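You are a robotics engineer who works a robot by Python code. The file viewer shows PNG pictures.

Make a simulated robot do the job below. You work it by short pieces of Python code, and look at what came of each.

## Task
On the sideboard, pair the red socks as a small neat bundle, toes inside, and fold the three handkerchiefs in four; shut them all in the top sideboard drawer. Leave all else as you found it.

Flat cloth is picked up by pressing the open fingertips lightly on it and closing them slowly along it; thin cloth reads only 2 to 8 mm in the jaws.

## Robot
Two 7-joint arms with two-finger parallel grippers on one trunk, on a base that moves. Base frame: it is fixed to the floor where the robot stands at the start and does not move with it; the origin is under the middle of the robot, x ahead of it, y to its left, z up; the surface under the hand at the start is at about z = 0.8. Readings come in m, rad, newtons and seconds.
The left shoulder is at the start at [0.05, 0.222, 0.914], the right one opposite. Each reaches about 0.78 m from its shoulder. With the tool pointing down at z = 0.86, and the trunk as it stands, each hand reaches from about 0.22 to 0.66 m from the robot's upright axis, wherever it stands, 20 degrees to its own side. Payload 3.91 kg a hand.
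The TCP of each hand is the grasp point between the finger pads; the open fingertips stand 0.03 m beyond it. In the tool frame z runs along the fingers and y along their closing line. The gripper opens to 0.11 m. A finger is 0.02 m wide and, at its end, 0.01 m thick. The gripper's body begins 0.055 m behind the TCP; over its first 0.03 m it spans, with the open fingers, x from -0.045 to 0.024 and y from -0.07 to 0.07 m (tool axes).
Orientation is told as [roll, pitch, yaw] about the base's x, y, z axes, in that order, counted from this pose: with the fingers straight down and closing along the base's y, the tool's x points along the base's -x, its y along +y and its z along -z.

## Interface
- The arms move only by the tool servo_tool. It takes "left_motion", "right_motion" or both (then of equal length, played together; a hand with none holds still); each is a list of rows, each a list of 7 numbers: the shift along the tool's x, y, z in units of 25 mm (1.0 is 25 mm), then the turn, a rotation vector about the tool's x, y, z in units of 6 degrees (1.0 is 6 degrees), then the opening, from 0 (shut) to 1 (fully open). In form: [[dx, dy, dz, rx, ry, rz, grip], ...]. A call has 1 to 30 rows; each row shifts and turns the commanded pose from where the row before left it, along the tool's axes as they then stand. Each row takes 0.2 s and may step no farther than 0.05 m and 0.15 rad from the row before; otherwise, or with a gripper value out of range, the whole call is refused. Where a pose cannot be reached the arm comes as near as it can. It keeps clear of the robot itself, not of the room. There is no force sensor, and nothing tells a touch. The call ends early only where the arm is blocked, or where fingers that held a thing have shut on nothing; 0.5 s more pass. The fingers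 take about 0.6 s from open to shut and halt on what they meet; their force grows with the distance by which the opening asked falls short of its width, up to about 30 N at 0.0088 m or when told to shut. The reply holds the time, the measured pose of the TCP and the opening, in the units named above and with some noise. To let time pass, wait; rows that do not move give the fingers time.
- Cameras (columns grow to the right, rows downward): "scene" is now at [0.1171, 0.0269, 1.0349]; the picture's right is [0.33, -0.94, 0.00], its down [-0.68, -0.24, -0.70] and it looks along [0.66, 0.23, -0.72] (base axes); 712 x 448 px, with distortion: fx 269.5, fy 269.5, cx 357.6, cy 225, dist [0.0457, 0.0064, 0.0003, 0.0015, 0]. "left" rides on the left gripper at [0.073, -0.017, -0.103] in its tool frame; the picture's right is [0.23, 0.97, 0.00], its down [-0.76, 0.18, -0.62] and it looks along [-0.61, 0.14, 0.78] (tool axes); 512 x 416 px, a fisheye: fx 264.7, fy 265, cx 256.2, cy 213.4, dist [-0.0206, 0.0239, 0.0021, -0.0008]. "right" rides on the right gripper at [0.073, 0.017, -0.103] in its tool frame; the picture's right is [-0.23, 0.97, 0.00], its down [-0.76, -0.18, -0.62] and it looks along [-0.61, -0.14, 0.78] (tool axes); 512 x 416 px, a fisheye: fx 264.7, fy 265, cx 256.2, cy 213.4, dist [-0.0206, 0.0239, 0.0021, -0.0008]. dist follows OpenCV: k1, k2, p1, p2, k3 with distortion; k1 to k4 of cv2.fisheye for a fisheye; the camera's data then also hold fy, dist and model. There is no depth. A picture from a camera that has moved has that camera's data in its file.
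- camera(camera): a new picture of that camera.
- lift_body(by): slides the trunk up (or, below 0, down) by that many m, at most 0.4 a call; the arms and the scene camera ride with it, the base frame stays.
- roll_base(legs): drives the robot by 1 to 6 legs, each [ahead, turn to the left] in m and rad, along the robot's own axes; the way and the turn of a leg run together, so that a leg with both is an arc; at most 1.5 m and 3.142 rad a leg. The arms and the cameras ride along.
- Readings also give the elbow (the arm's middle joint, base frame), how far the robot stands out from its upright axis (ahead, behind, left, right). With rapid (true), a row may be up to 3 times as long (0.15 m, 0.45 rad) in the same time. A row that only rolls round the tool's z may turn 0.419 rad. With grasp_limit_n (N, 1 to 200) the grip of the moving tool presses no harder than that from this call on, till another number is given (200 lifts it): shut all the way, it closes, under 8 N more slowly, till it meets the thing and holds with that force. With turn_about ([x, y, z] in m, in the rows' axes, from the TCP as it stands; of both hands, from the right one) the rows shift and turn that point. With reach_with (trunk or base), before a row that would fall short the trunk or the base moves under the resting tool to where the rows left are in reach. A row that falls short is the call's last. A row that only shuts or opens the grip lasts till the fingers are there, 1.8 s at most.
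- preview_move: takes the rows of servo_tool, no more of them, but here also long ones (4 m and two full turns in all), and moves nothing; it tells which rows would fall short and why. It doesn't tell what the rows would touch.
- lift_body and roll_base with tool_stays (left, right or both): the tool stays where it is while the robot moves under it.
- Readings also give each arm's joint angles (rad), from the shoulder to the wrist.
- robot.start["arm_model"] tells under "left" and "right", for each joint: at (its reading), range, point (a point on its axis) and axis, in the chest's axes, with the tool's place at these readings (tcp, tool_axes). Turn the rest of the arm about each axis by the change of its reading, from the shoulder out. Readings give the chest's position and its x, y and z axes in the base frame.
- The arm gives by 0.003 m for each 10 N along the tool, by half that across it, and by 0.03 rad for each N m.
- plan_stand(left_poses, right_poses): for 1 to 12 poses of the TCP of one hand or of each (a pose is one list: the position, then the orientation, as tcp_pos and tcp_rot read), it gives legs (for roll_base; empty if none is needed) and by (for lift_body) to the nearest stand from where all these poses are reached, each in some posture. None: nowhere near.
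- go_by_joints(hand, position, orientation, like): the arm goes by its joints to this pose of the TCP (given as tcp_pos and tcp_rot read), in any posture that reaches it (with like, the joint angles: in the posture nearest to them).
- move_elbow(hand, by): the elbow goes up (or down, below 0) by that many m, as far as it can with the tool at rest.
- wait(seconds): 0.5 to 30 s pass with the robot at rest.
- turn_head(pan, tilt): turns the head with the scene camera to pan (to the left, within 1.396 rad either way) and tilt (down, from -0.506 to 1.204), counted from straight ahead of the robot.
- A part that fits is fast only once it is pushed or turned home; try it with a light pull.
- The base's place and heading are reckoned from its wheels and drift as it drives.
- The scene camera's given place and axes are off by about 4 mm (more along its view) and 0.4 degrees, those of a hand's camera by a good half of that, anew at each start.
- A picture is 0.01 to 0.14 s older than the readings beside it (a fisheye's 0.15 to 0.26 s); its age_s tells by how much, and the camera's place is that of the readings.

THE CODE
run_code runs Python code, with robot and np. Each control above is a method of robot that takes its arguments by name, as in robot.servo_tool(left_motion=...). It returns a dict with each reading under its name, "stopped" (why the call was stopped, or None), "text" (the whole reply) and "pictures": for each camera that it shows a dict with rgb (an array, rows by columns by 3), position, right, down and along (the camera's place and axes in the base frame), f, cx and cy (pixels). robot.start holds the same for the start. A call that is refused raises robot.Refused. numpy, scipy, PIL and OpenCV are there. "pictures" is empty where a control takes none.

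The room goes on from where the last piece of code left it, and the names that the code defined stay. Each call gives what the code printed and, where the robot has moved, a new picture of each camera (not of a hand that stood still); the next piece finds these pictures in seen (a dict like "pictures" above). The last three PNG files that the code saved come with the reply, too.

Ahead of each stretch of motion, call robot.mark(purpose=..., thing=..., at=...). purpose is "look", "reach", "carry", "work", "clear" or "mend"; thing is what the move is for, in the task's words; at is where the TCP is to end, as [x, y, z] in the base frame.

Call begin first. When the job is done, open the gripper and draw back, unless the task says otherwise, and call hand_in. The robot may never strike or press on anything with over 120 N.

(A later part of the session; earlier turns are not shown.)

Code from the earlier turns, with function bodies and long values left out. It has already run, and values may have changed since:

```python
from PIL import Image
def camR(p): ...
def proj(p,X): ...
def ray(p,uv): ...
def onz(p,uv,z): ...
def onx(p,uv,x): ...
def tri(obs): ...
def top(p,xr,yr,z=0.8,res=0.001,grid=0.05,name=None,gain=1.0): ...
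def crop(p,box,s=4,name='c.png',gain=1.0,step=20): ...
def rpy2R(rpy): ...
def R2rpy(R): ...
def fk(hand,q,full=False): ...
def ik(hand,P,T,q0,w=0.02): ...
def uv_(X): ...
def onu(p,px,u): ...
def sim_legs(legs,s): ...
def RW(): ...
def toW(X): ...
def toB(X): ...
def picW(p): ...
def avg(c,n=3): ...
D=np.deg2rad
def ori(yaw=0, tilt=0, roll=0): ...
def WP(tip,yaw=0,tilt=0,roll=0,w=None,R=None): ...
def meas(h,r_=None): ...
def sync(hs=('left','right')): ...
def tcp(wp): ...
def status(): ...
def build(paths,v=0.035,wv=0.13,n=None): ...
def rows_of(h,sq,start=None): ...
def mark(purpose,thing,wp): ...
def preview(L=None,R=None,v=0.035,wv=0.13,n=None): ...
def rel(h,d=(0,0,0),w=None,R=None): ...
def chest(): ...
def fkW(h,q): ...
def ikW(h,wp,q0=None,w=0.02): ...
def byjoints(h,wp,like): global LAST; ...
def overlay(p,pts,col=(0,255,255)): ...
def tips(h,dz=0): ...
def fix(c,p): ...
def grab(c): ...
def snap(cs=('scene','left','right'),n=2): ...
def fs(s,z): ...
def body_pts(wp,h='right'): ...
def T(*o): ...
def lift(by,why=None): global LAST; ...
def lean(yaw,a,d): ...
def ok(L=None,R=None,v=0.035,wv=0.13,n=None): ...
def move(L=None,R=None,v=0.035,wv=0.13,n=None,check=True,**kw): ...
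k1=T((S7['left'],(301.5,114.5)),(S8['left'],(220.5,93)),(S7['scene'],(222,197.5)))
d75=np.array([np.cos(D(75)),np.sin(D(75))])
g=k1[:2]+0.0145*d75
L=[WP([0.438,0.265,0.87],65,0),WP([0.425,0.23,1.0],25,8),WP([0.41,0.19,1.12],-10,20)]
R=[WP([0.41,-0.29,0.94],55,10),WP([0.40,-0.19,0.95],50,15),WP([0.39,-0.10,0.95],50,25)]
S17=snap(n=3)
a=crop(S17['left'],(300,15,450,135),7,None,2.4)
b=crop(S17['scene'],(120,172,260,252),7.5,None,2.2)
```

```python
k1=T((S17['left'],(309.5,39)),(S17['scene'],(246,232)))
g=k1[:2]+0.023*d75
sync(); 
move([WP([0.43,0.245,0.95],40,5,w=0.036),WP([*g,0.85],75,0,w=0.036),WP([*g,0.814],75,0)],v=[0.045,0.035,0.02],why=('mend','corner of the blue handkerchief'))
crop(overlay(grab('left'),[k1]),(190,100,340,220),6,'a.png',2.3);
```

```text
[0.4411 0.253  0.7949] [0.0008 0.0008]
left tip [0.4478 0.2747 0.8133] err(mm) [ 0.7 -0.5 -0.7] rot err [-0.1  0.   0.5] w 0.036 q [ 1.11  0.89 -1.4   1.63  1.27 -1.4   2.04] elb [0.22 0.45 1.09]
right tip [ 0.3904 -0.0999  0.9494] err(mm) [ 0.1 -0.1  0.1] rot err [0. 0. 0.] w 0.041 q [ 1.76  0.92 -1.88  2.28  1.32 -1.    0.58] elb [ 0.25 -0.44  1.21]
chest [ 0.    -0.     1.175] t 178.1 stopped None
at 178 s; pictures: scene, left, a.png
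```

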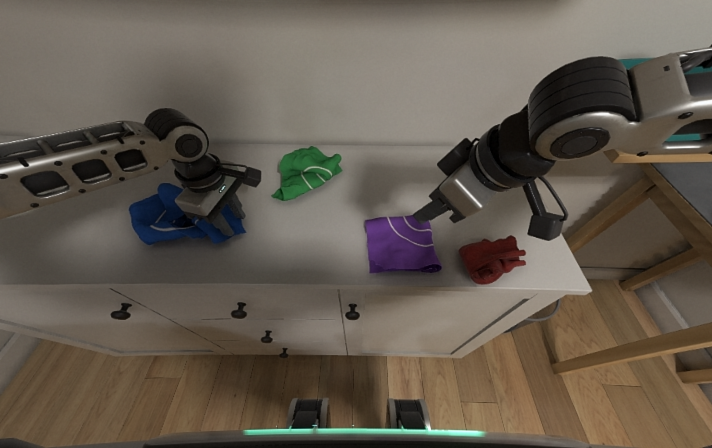

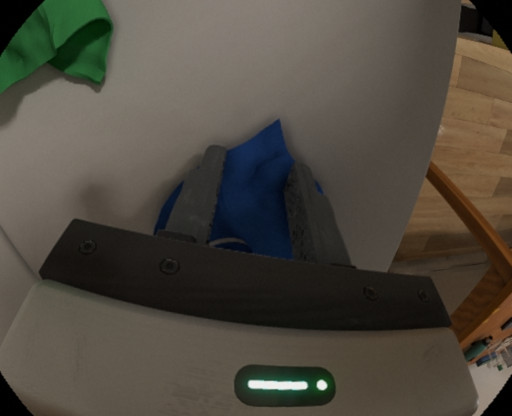

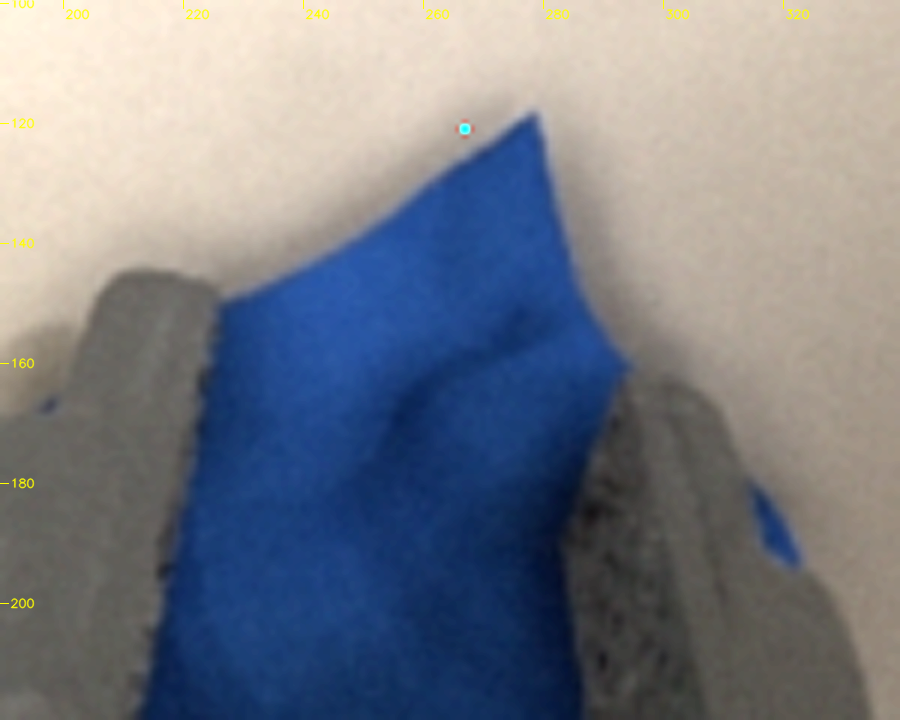

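```python
p=grab('left'); q=onz(p,[(279,118),(226,150),(294,161)],0.803); print(q.round(4))
e1=(q[1]-q[0])[:2]; e2=(q[2]-q[0])[:2]; b=e1/np.linalg.norm(e1)+e2/np.linalg.norm(e2); b/=np.linalg.norm(b); ya=np.rad2deg(np.arctan2(b[1],b[0])); print(ya)
g=q[0][:2]+0.025*b; print(g)
move([WP([*g,0.809],ya,0,w=0.034),WP([*g,0.7998],ya,0)],v=0.007,why=('mend','corner of the blue handkerchief'))
a=crop(grab('left'),(190,100,340,220),4,None,2.3)
move([rel('left',(0,0,0.0003),w=0.0),None],n=[7,1],check=False)
b_=crop(grab('left'),(190,100,340,220),4,None,2.3); Image.fromarray(np.hstack([a,b_])).save('a.png')
```

```text
[[0.4347 0.2482 0.803 ]
 [0.4661 0.2677 0.803 ]
 [0.425  0.2761 0.803 ]]
70.51344311916282
[0.44304008 0.27181481]
left tip [0.4438 0.2713 0.8016] err(mm) [ 0.7 -0.5  1.8] rot err [-0.  -0.1  0.5] w 0.0329 q [ 1.11  0.89 -1.44  1.64  1.27 -1.36  1.98] elb [0.22 0.45 1.09]
right tip [ 0.3901 -0.0999  0.9495] err(mm) [-0.1 -0.2  0.2] rot err [0. 0. 0.] w 0.041 q [ 1.76  0.92 -1.88  2.28  1.32 -1.    0.58] elb [ 0.25 -0.44  1.2 ]
chest [-0.    -0.     1.175] t 179.4 stopped None
left tip [0.4442 0.2709 0.8017] err(mm) [ 1.1 -0.9  1.6] rot err [ 0.  -0.3  0.3] w 0.0023 q [ 1.11  0.89 -1.44  1.64  1.26 -1.36  1.98] elb [0.22 0.45 1.09]
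right tip [ 0.39   -0.1     0.9495] err(mm) [-0.3 -0.2  0.2] rot err [0. 0. 0.] w 0.041 q [ 1.76  0.92 -1.88  2.28  1.32 -1.    0.58] elb [ 0.25 -0.44  1.2 ]
chest [-0.    -0.     1.175] t 182.3 stopped None
at 182 s; pictures: scene, left, a.png
```

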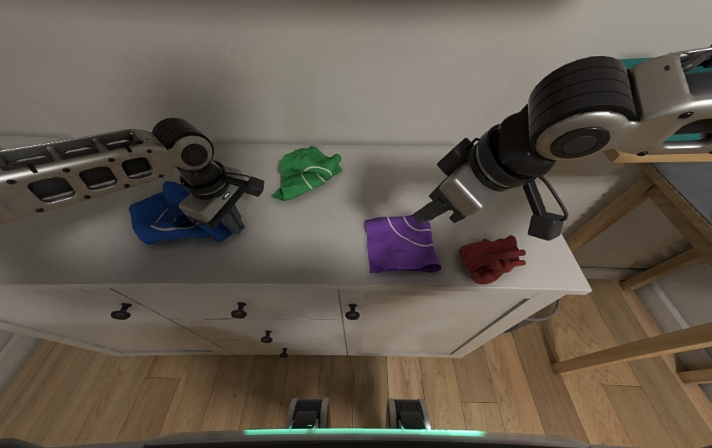

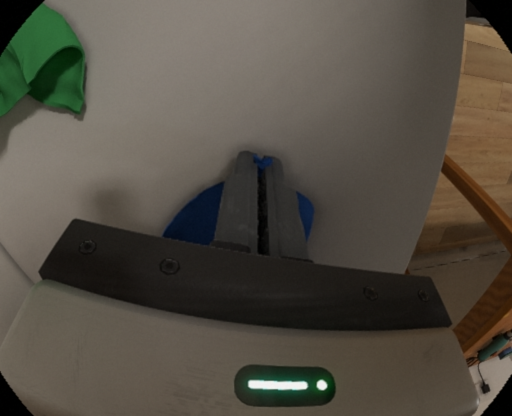

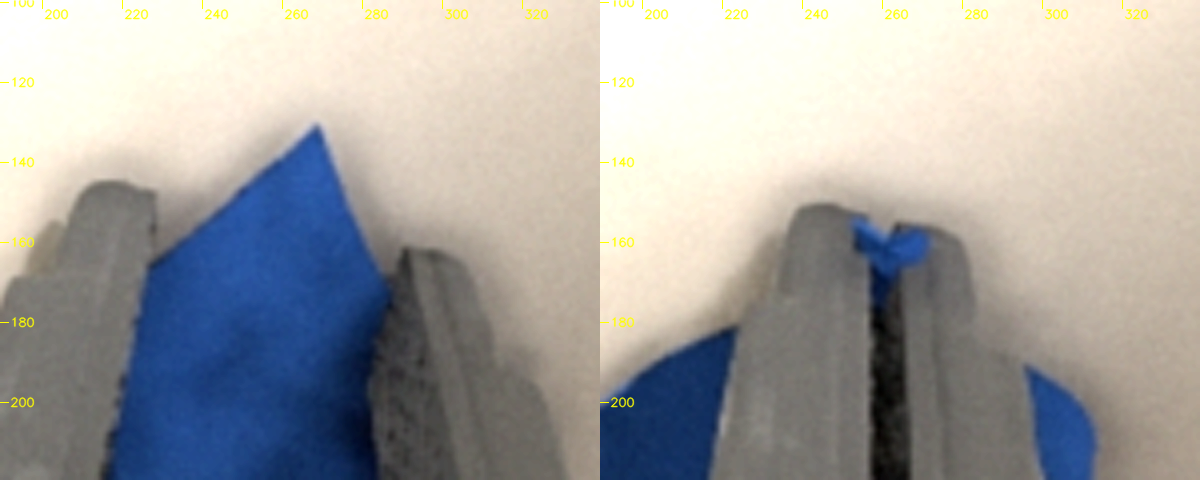

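```python
L=[WP([0.442,0.268,0.87],62,0),WP([0.425,0.23,1.0],25,8),WP([0.41,0.19,1.13],-10,20)]
move(L,v=0.03,why=('work','blue handkerchief','left'))
S18=snap(n=1)
crop(S18['scene'],(150,70,330,290),5,'a.png',2.0);
```

```text
left tip [0.4093 0.1898 1.1301] err(mm) [-0.7 -0.2  0.1] rot err [-0.3  0.   0.4] w 0.0023 q [ 1.71  0.88 -1.13  2.07  1.62 -1.82  1.  ] elb [0.24 0.45 1.21]
right tip [ 0.3902 -0.1     0.9495] err(mm) [-0.  -0.2  0.2] rot err [0. 0. 0.] w 0.041 q [ 1.76  0.92 -1.88  2.28  1.32 -1.    0.58] elb [ 0.25 -0.44  1.2 ]
chest [-0.    -0.     1.174] t 185.5 stopped None
at 186 s; pictures: scene, left, a.png
```

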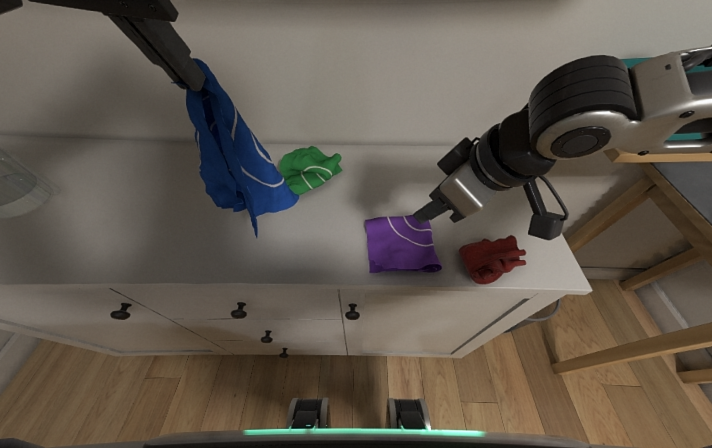

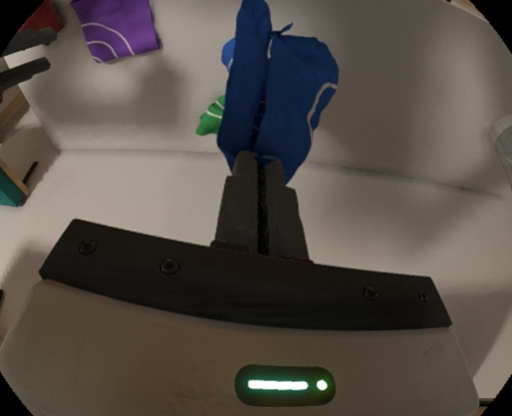

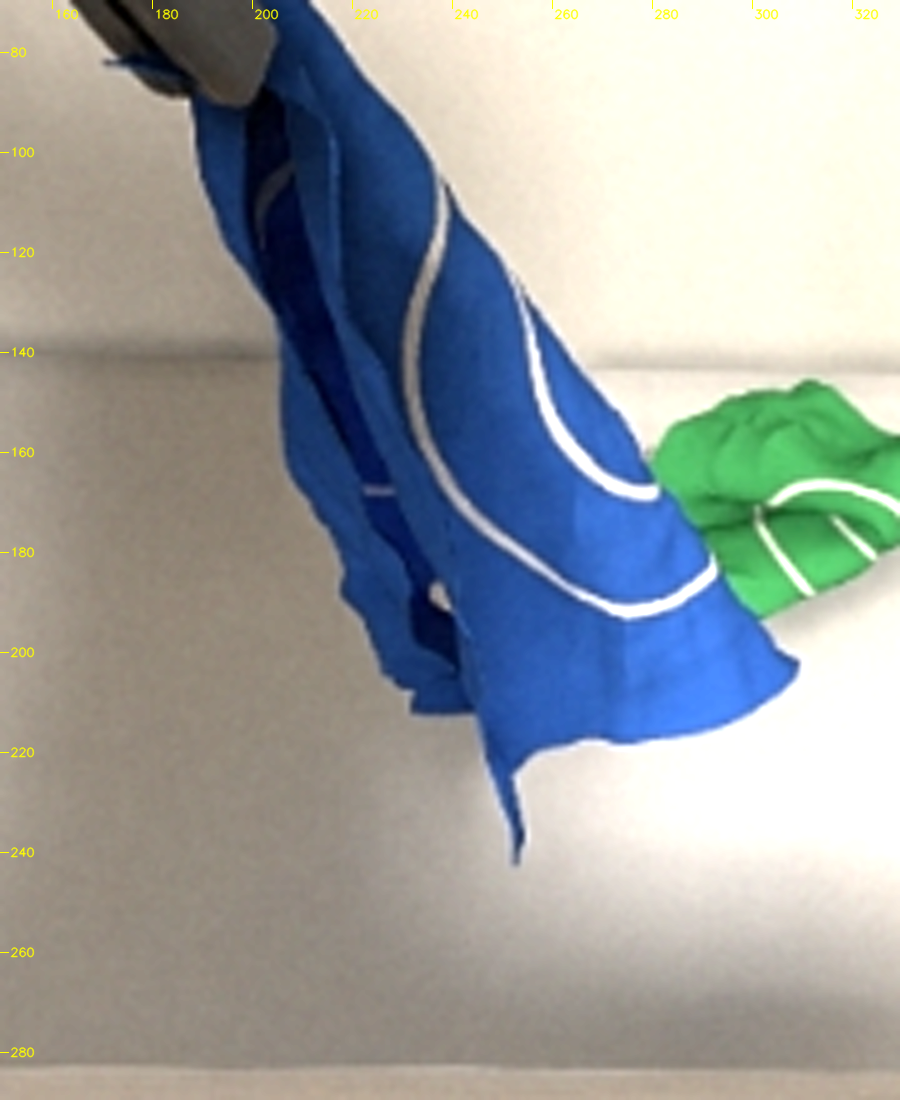

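```python
LAST=robot.wait(seconds=2.0)
S18=snap(n=1); s2=grab('scene')
Image.fromarray(np.hstack([crop(S18['scene'],(180,150,320,260),5,None,2.0),crop(s2,(180,150,320,260),5,None,2.0)])).save('a.png')
Image.fromarray(np.hstack([crop(S18['left'],(200,0,350,130),5,None,2.4),crop(S18['right'],(330,170,480,300),5,None,2.2)])).save('b.png')
```

```text
at 191 s; pictures: scene, a.png, b.png
```

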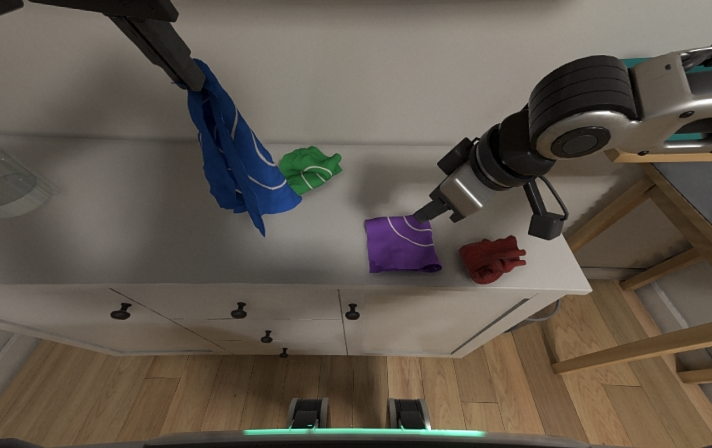

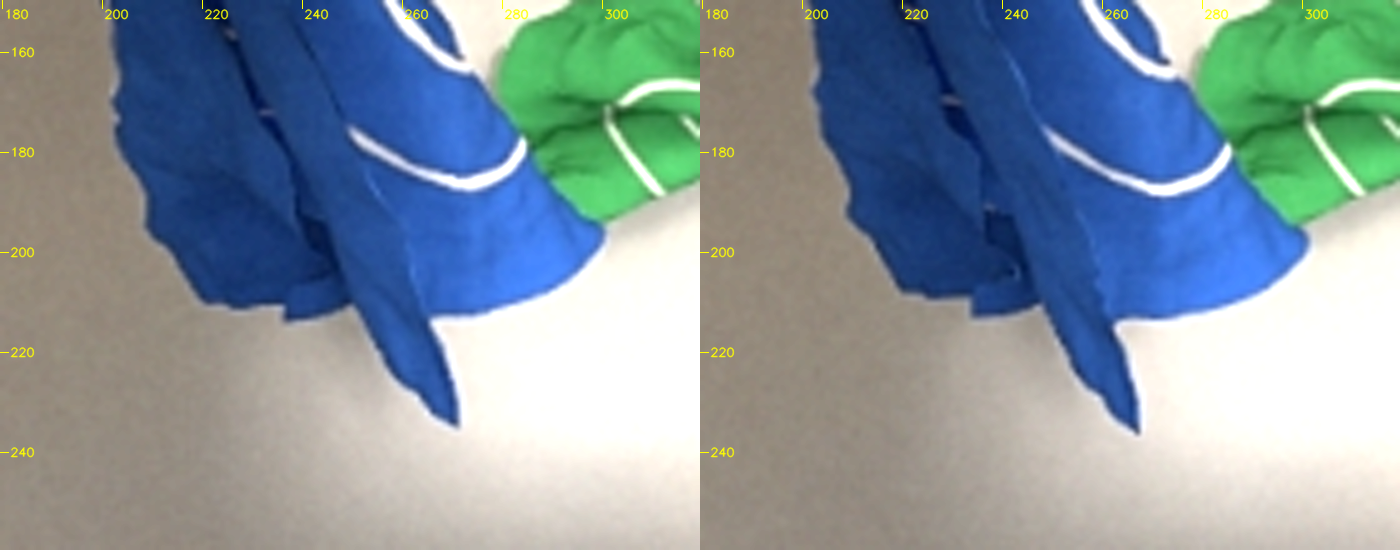

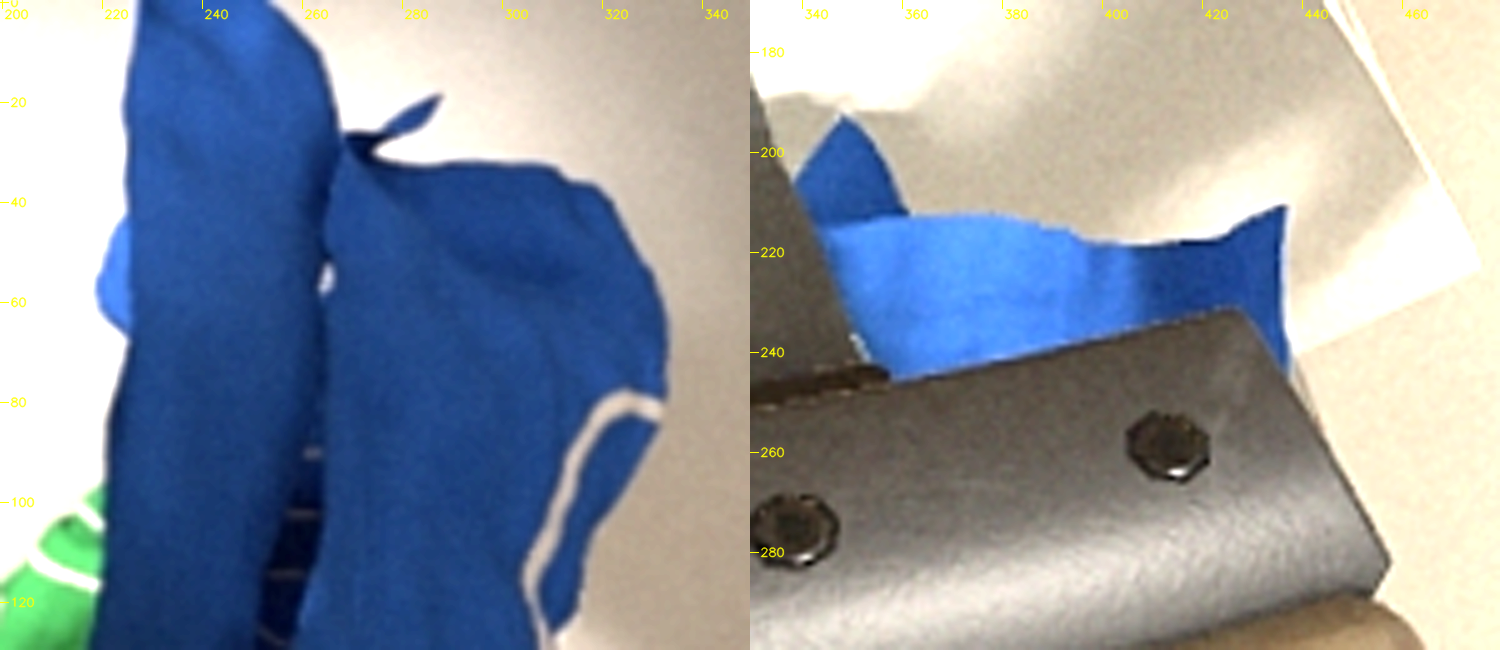

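```python
k2=T((S18['scene'],(270,235.5)),(S18['right'],(437,211)))
kb=T((S18['scene'],(235,212.5)),(S18['left'],(288,18)))
T((S18['scene'],(265,213)),(S18['right'],(422,217)))
print(np.linalg.norm(k2-meas('left')['tip']),np.linalg.norm(kb-meas('left')['tip']))
```

```text
[0.3413 0.1431 0.9348] [0.0006 0.0006]
[0.3755 0.2046 0.944 ] [0.0018 0.0018]
[0.373  0.1575 0.9346] [0.0091 0.0091]
0.21192032883433087 0.1894949063627456
at 191 s; pictures: none, as the robot has not moved
```

```python
L=[WP([0.41,0.19,1.108],45,20)]
R=[WP([0.402,0.02,0.918],80,68,w=0.045)]
move(L,R,v=0.015,wv=0.08,why=('reach','second corner of the blue handkerchief'))
LAST=robot.wait(seconds=1.5)
S19=snap(n=1); s2=grab('scene')
Image.fromarray(np.hstack([crop(S19['scene'],(200,150,340,260),5,None,2.0),crop(s2,(200,150,340,260),5,None,2.0)])).save('a.png')
```

```text
left tip [0.4099 0.1897 1.1078] err(mm) [-0.1 -0.3 -0.2] rot err [-0.2 -0.1  0.1] w 0.0023 q [ 2.07  0.7  -1.66  1.99  1.7  -1.79  2.01] elb [0.25 0.41 1.29]
right tip [0.4017 0.02   0.9187] err(mm) [-0.3 -0.   0.7] rot err [-0.  -0.1  0. ] w 0.0439 q [ 1.67  0.68 -2.34  1.96  1.19  0.3   0.12] elb [ 0.3  -0.39  1.18]
chest [-0.     0.     1.175] t 194.8 stopped None
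at 196 s; pictures: scene, right, left, a.png
```

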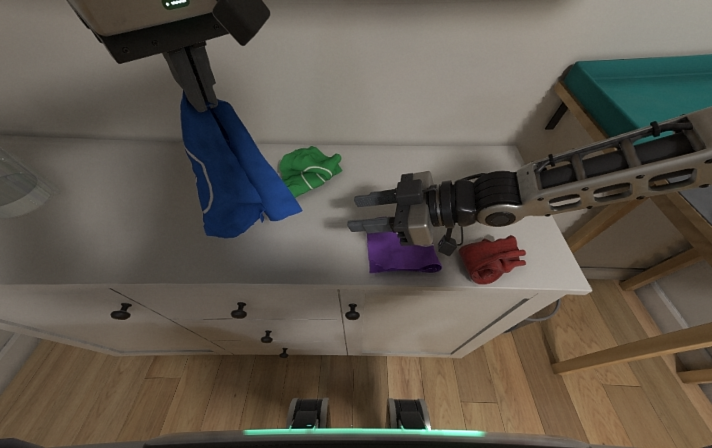

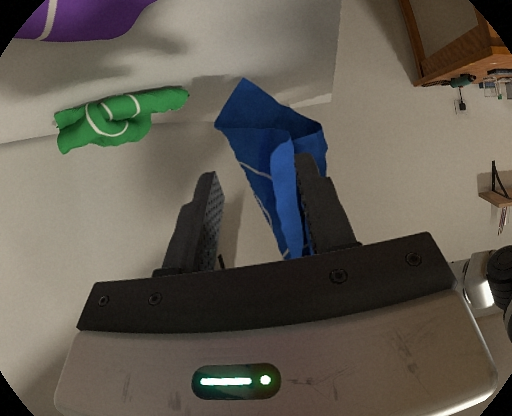

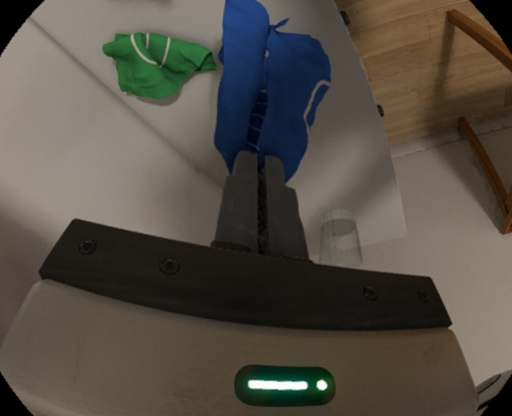

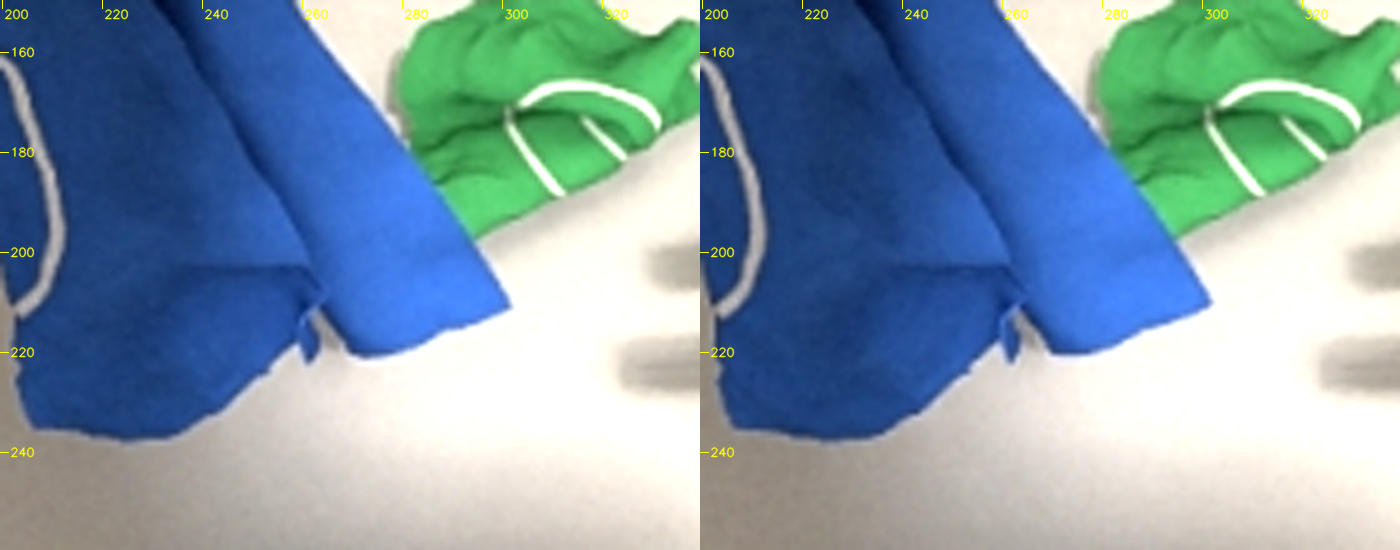

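```python
S19=snap(('scene','right'),n=2)
crop(S19['right'],(200,65,345,265),5.5,'a.png',2.0)
pr=S19['right']; ps=S19['scene']
def epi(pa,uv,pb,zs):
    X=np.array([onz(pa,[uv],z)[0] for z in zs]); print(np.c_[X.round(3),proj(pb,X).round(1)])
epi(ps,(302,211),pr,[0.89,0.90,0.91,0.92,0.93])
epi(ps,(273,220.5),pr,[0.88,0.89,0.90,0.91,0.92])
```

```text
[[4.260e-01 1.130e-01 8.900e-01 2.504e+02 1.315e+02]
 [4.180e-01 1.110e-01 9.000e-01 2.601e+02 1.403e+02]
 [4.100e-01 1.080e-01 9.100e-01 2.701e+02 1.496e+02]
 [4.020e-01 1.050e-01 9.200e-01 2.804e+02 1.593e+02]
 [3.940e-01 1.020e-01 9.300e-01 2.909e+02 1.693e+02]]
[[4.100e-01 1.670e-01 8.800e-01 2.754e+02 1.189e+02]
 [4.030e-01 1.630e-01 8.900e-01 2.831e+02 1.263e+02]
 [3.950e-01 1.590e-01 9.000e-01 2.911e+02 1.341e+02]
 [3.880e-01 1.550e-01 9.100e-01 2.993e+02 1.422e+02]
 [3.810e-01 1.510e-01 9.200e-01 3.077e+02 1.507e+02]]
at 196 s; pictures: a.png
```

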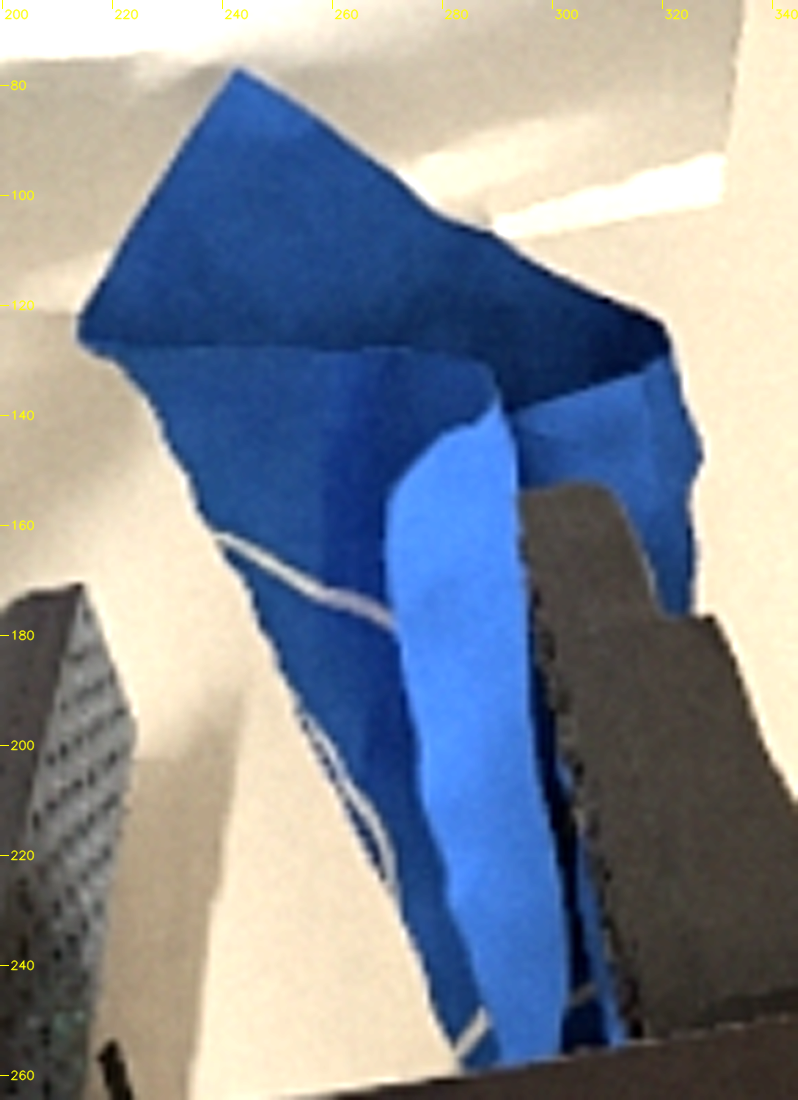

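```python
k2=T((ps,(302,211)),(pr,(270.5,153)))
move(R=[WP([0.406,0.085,0.925],90,72,w=0.04),WP([0.4055,0.129,0.918],92,72,w=0.036)],v=[0.025,0.015],why=('reach','second corner of the blue handkerchief'))
a=crop(grab('right'),(190,100,340,230),4.5,None,2.0); b=crop(grab('scene'),(255,175,345,253),7.5,None,2.0)
Image.fromarray(np.hstack([a,b])).save('a.png')
```

```text
[0.4094 0.1071 0.9124] [0.001 0.001]
left tip [0.4101 0.1897 1.1078] err(mm) [ 0.1 -0.3 -0.2] rot err [-0.2 -0.2  0.5] w 0.0023 q [ 2.06  0.7  -1.66  1.99  1.7  -1.79  2.02] elb [0.25 0.41 1.29]
right tip [0.405  0.1294 0.9182] err(mm) [-0.5  0.4  0.2] rot err [ 0.2  0.2 -0. ] w 0.0371 q [ 1.6   0.31 -2.27  1.64  0.95  0.44  0.47] elb [ 0.34 -0.29  1.17]
chest [0.    0.    1.176] t 198.2 stopped None
at 198 s; pictures: scene, right, a.png
```

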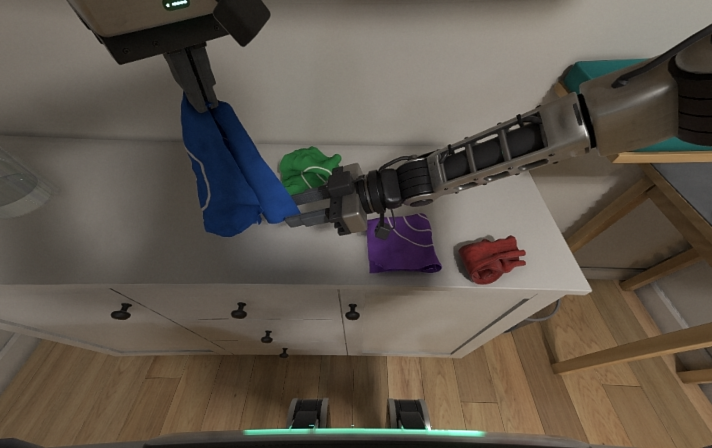

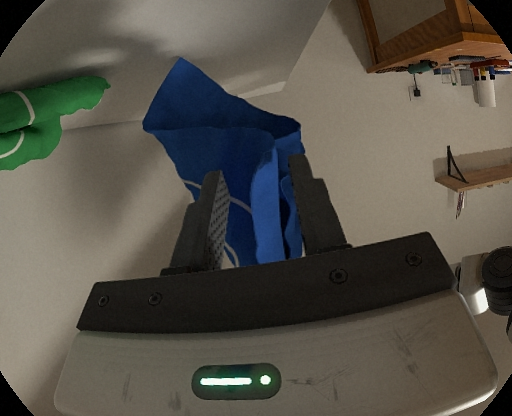

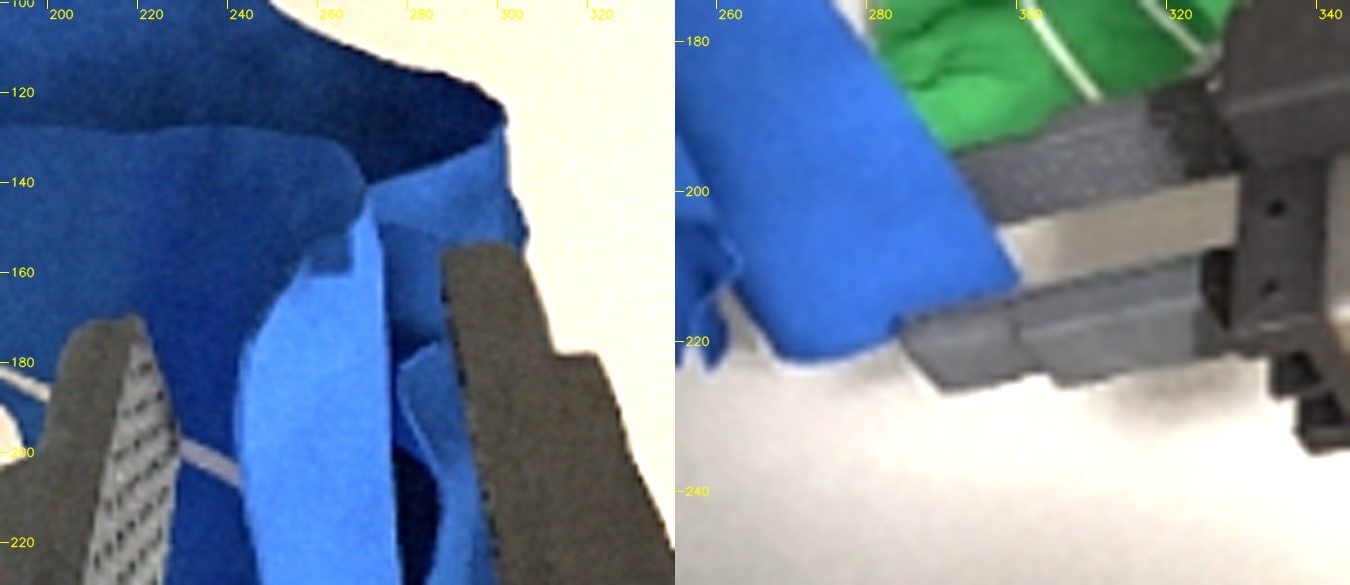

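```python
move(R=[rel('right',w=0.0),None],n=[2,1],check=False,why=('reach','second corner of the blue handkerchief'))
assert LAST['right_width']>0.0005
L=[WP([0.395,0.225,1.095],0,12),WP([0.36,0.262,1.06],-45,0)]
R=[WP([0.39,0.078,0.96],90,42),WP([0.36,0.04,1.06],85,8)]
move(L,R,v=0.02,why=('work','blue handkerchief'))
```

```text
left tip [0.4101 0.1896 1.1077] err(mm) [ 0.1 -0.4 -0.3] rot err [-0.2 -0.1  0.5] w 0.0023 q [ 2.06  0.7  -1.66  1.99  1.7  -1.79  2.02] elb [0.25 0.41 1.29]
right tip [0.4051 0.1291 0.9183] err(mm) [-0.4  0.1  0.3] rot err [ 0.2  0.1 -0.1] w 0.002 q [ 1.6   0.32 -2.27  1.64  0.95  0.44  0.47] elb [ 0.34 -0.29  1.17]
chest [ 0.    -0.     1.176] t 199.8 stopped None
left tip [0.3591 0.2612 1.0598] err(mm) [-0.9 -0.8 -0.2] rot err [-0.2  0.   0.3] w 0.0023 q [ 1.86  1.1  -1.54  2.07  1.83 -1.76  0.19] elb [0.18 0.48 1.22]
right tip [0.3593 0.0401 1.0607] err(mm) [-0.7  0.1  0.7] rot err [-0.2 -0.1  0.1] w 0.002 q [ 2.57  0.01 -2.3   1.81 -0.44  0.87  2.68] elb [ 0.23 -0.21  1.42]
chest [0.    0.    1.176] t 204.8 stopped None
at 205 s; pictures: scene, right, left
```

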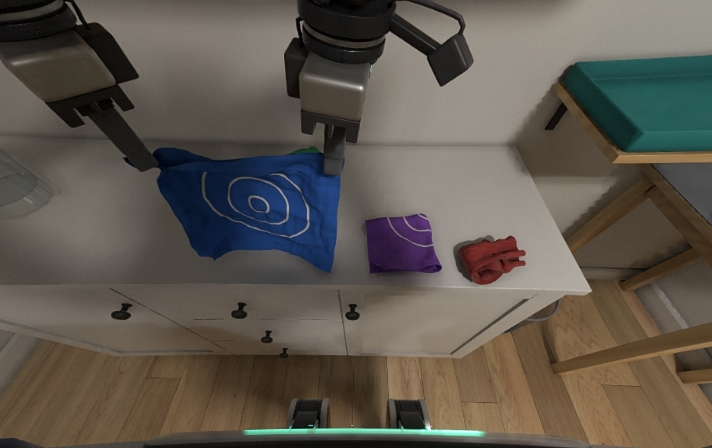

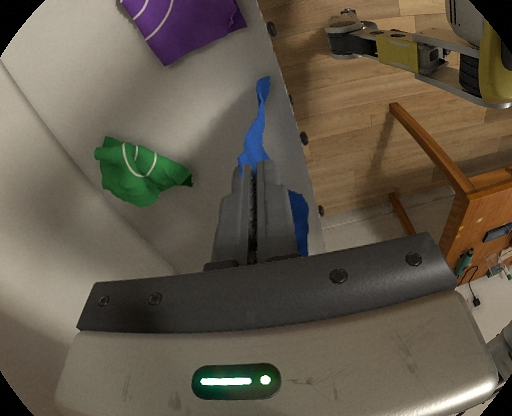

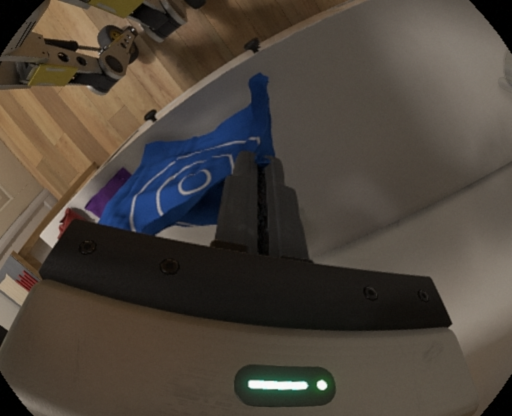

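```python
S20=snap(n=1)
a=crop(S20['scene'],(130,130,360,285),4.5,None,2.0); b=crop(S20['left'],(90,60,320,245),4.5,None,2.2)
Image.fromarray(np.vstack([a,b])).save('a.png')
L=[WP([0.285,0.262,1.0],-45,-5),WP([0.285,0.262,0.935],-45,-10),WP([0.37,0.262,0.90],-45,-10),WP([0.50,0.262,0.88],-45,-10),WP([0.42,0.262,0.855],-45,-15),WP([0.36,0.265,0.812],-45,-25)]
R=[WP([0.288,0.037,1.02],85,8),WP([0.288,0.037,0.96],85,8),WP([0.37,0.037,0.92],85,8),WP([0.51,0.037,0.90],85,8),WP([0.42,0.035,0.868],R=lean(85,18,30)),WP([0.36,0.03,0.814],R=lean(85,30,10))]
print(ok(L,R,v=0.03))
```

```text
PREVIEW right hand would fall short: row 20, 21, 22, 23 (row 20: joint 3, 7 at its end (1 is at the shoulder); short by 0.028 m and 0.07 rad; another posture of the arm reaches the last pose; with reach_with the robot looks for a place from which the rows are in reach)
False
at 208 s; pictures: scene, a.png
```

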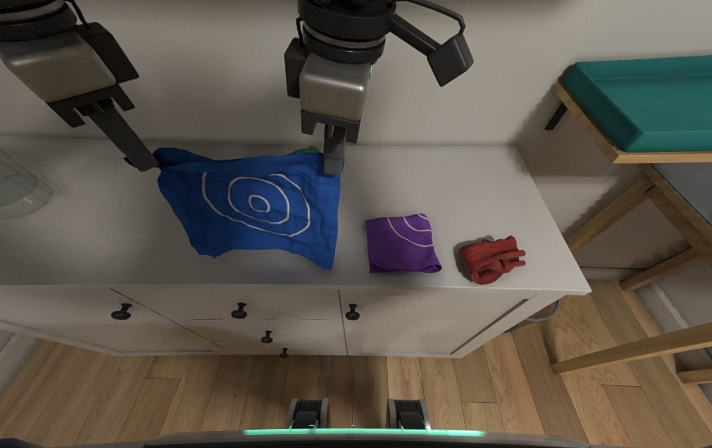

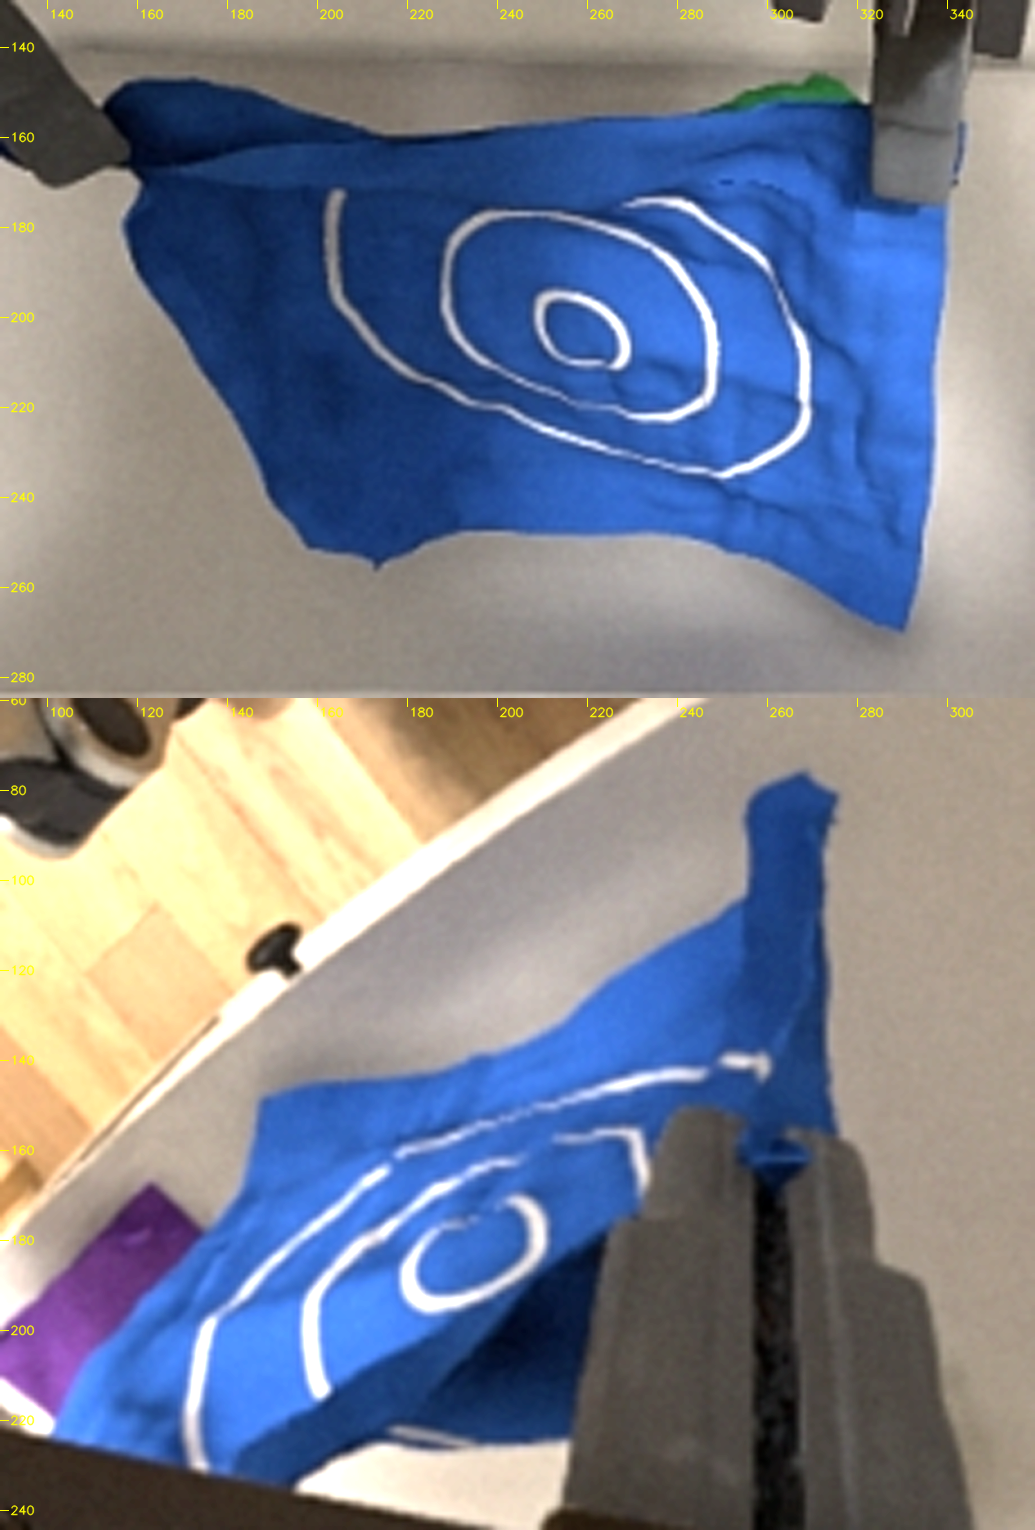

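```python
T((S20['scene'],(331,269.5)),(S20['right'],(268,77)))
T((S20['scene'],(213,255.5)),(S20['left'],(268,76)))
T((S20['scene'],(198,251)),(S20['left'],(275,81)))
for yy in (100,108,115):
    R=[WP([0.288,0.039,1.02],yy-10,8),WP([0.288,0.039,0.96],yy-5,8),WP([0.37,0.039,0.92],yy,8),WP([0.52,0.039,0.90],yy,8),WP([0.42,0.035,0.868],R=lean(yy,18,30)),WP([0.36,0.03,0.814],R=lean(yy-5,30,15))]
    print(yy,ok(L,R,v=0.03))
    q=None
    for wp in R:
        q,ep,er=ikW('right',wp,q); print(q.round(2),round(ep,4),round(er,3),fkW('right',q)[2][3].round(2))
```

```text
[0.3403 0.0586 0.8249] [0.001 0.001]
[0.3555 0.2818 0.8355] [0.0043 0.0043]
[0.355  0.2906 0.864 ] [0.0025 0.0025]
PREVIEW right hand would fall short: row 21, 22, 23, 24 (row 21: joint 3, 7 at its end (1 is at the shoulder); short by 0.013 m and 0.035 rad; another posture of the arm reaches the last pose; with reach_with the robot looks for a place from which the rows are in reach)
100 False
[ 2.64 -0.03 -2.26  2.07 -0.46  0.65  2.76] 0.0 0.0 [ 0.21 -0.19  1.43]
[ 2.52 -0.14 -2.34  2.09 -0.54  0.48  2.72] 0.0 0.0 [ 0.24 -0.16  1.41]
[ 2.25 -0.11 -2.45  1.8  -0.63  0.58  2.49] 0.0 0.0 [ 0.29 -0.17  1.35]
[ 1.88 -0.12 -2.45  1.05 -0.6   0.96  2.13] 0.0 0.0 [ 0.34 -0.17  1.25]
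[ 2.13 -0.18 -2.54  1.76 -1.22  0.4   2.97] 0.0057 0.065 [ 0.31 -0.15  1.32]
[ 2.05 -0.28 -2.54  1.75 -1.17  0.44  2.97] 0.0369 0.417 [ 0.31 -0.12  1.29]
PREVIEW right hand would fall short: row 21, 22, 23, 24 (row 21: joint 3, 7 at its end (1 is at the shoulder); short by 0.006 m and 0.017 rad; another posture of the arm reaches the last pose; with reach_with the robot looks for a place from which the rows are in reach)
108 False
[ 2.59 -0.   -2.23  2.06 -0.51  0.69  2.66] 0.0 0.0 [ 0.22 -0.2   1.42]
[ 2.48 -0.11 -2.32  2.07 -0.6   0.52  2.62] 0.0 0.0 [ 0.25 -0.17  1.4 ]
[ 2.22 -0.08 -2.42  1.78 -0.68  0.63  2.38] 0.0 0.0 [ 0.3  -0.18  1.34]
[ 1.85 -0.11 -2.41  1.02 -0.64  1.01  1.99] 0.0 0.0 [ 0.34 -0.17  1.24]
[ 2.13 -0.18 -2.54  1.79 -1.35  0.39  2.97] 0.0031 0.036 [ 0.31 -0.15  1.32]
[ 2.06 -0.3  -2.54  1.76 -1.27  0.46  2.97] 0.034 0.384 [ 0.31 -0.12  1.29]
115 True
[ 2.56  0.02 -2.21  2.05 -0.55  0.72  2.56] 0.0 0.0 [ 0.23 -0.21  1.42]
[ 2.44 -0.08 -2.3   2.06 -0.64  0.56  2.53] 0.0 0.0 [ 0.25 -0.18  1.39]
[ 2.19 -0.06 -2.39  1.76 -0.71  0.67  2.28] 0.0 0.0 [ 0.3  -0.18  1.34]
[ 1.83 -0.11 -2.38  0.99 -0.67  1.05  1.88] 0.0 0.0 [ 0.34 -0.17  1.24]
[ 1.87  0.1  -2.23  1.82 -1.78  0.79  2.97] 0.0001 0.001 [ 0.34 -0.23  1.25]
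[ 0.95  0.3  -1.64  2.02 -2.74  1.56  2.97] 0.0 0.0 [ 0.29 -0.28  1.01]
at 208 s; pictures: scene
```

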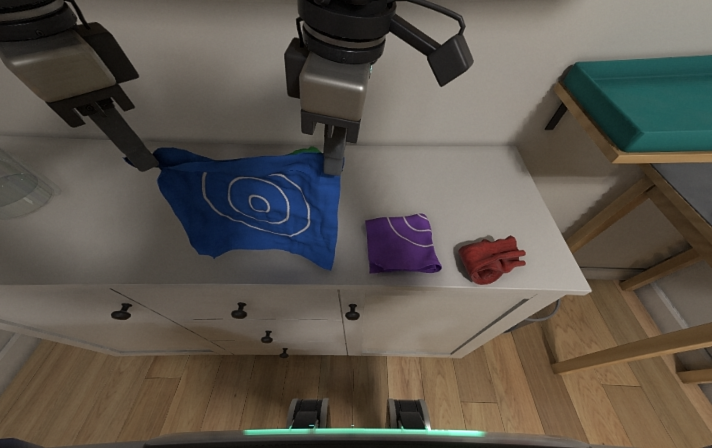

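```python
L=[WP([0.285,0.262,1.01],-45,-5),WP([0.283,0.262,0.945],-45,-10),WP([0.37,0.262,0.905],-45,-10),WP([0.49,0.262,0.885],-45,-10)]
R=[WP([0.288,0.044,1.02],98,8),WP([0.288,0.044,0.958],105,8),WP([0.372,0.044,0.918],112,8),WP([0.50,0.044,0.898],115,8)]
move(L,R,v=[0.025,0.025,0.018,0.018],why=('work','blue handkerchief'))
S21=snap(n=1)
top(S21['scene'],(0.28,0.60),(-0.04,0.36),res=0.0004,name='t0.png',gain=1.8,grid=0.02);
```

```text
left tip [0.4901 0.2618 0.8849] err(mm) [ 0.1 -0.2 -0.1] rot err [-0.1  0.   0.5] w 0.0023 q [ 1.53  0.67 -1.76  1.37  1.56 -1.53 -0.09] elb [0.29 0.4  1.16]
right tip [0.4996 0.0445 0.898 ] err(mm) [-0.4  0.5  0. ] rot err [ 0.2 -0.  -0.1] w 0.002 q [ 1.8  -0.03 -2.24  1.11 -0.87  1.05  2.02] elb [ 0.35 -0.19  1.23]
chest [-0.    -0.     1.177] t 212.4 stopped None
at 212 s; pictures: scene, right, left, t0.png
```

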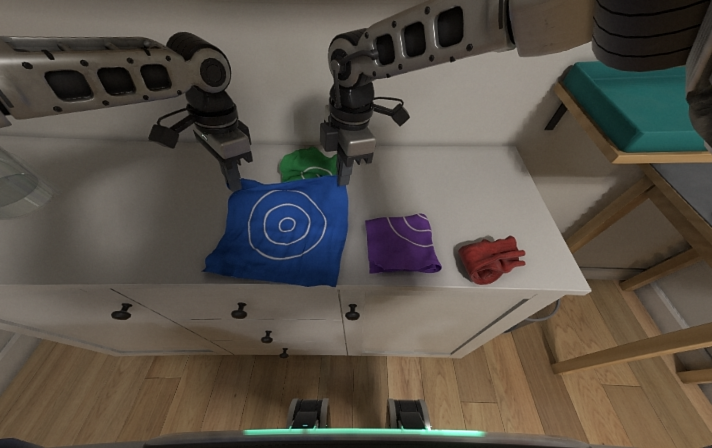

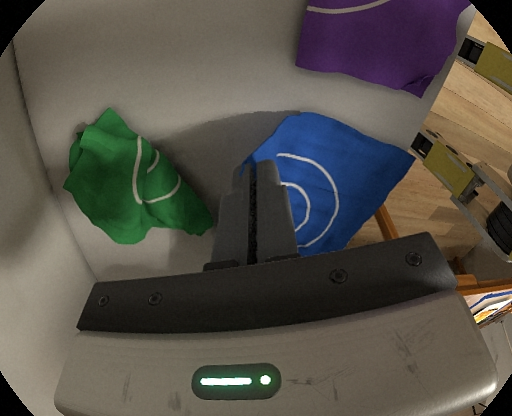

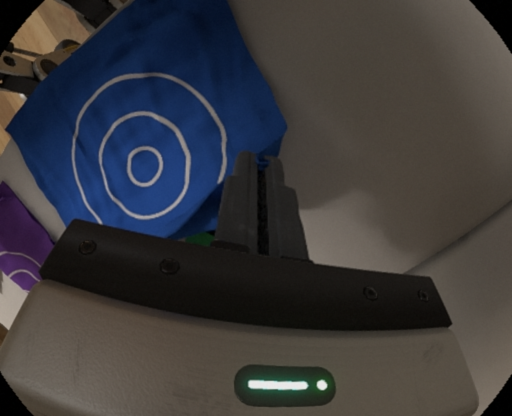

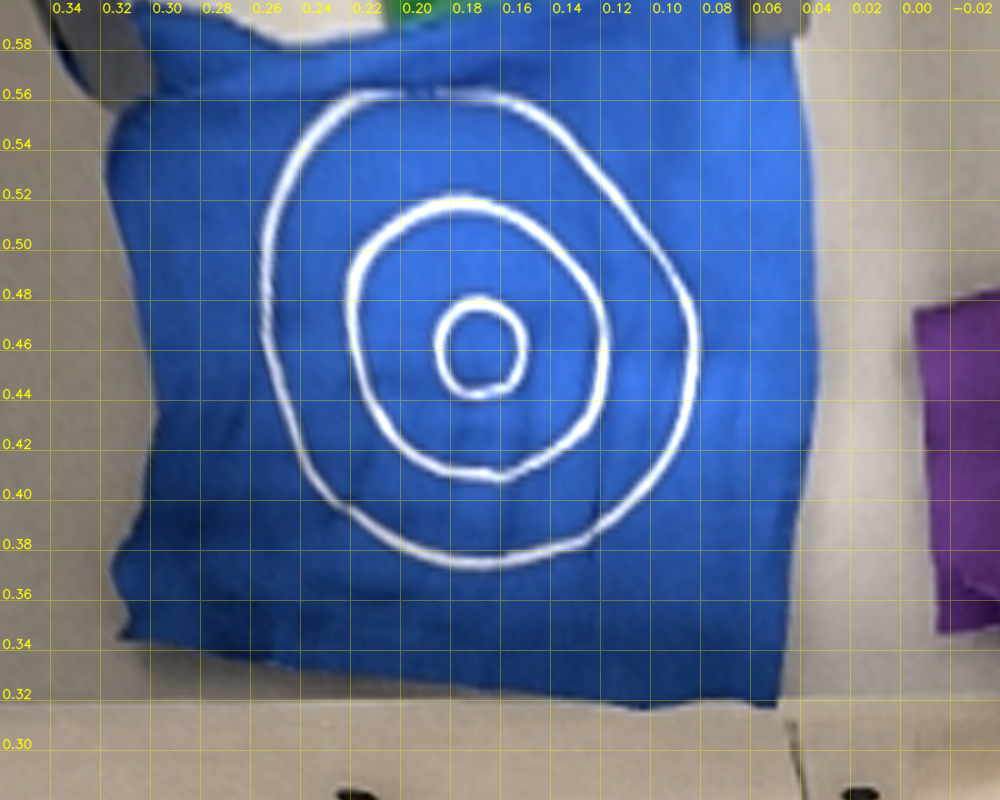

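```python
move([WP([0.505,0.262,0.885],-45,-10)],[WP([0.533,0.044,0.895],115,10)],v=0.012,why=('work','blue handkerchief'))
S21=snap(n=2)
top(S21['scene'],(0.30,0.56),(-0.04,0.36),res=0.0004,name='t0.png',gain=1.8,grid=0.02);
Image.fromarray(np.hstack([crop(S21['scene'],(190,240,250,290),10,None,2.2,step=10),crop(S21['right'],(370,130,430,180),10,None,1.8,step=10)])).save('a.png')
```

```text
left tip [0.5047 0.2621 0.8851] err(mm) [-0.3  0.1  0.1] rot err [-0.1 -0.1  0.5] w 0.0023 q [ 1.52  0.63 -1.75  1.29  1.57 -1.54 -0.14] elb [0.29 0.39 1.16]
right tip [0.5325 0.0447 0.8958] err(mm) [-0.5  0.7  0.8] rot err [-0.1 -0.2 -0.1] w 0.002 q [ 1.71 -0.08 -2.2   0.87 -0.84  1.14  1.88] elb [ 0.35 -0.18  1.21]
chest [-0.     0.     1.177] t 213.5 stopped None
at 213 s; pictures: scene, right, left, t0.png, a.png
```

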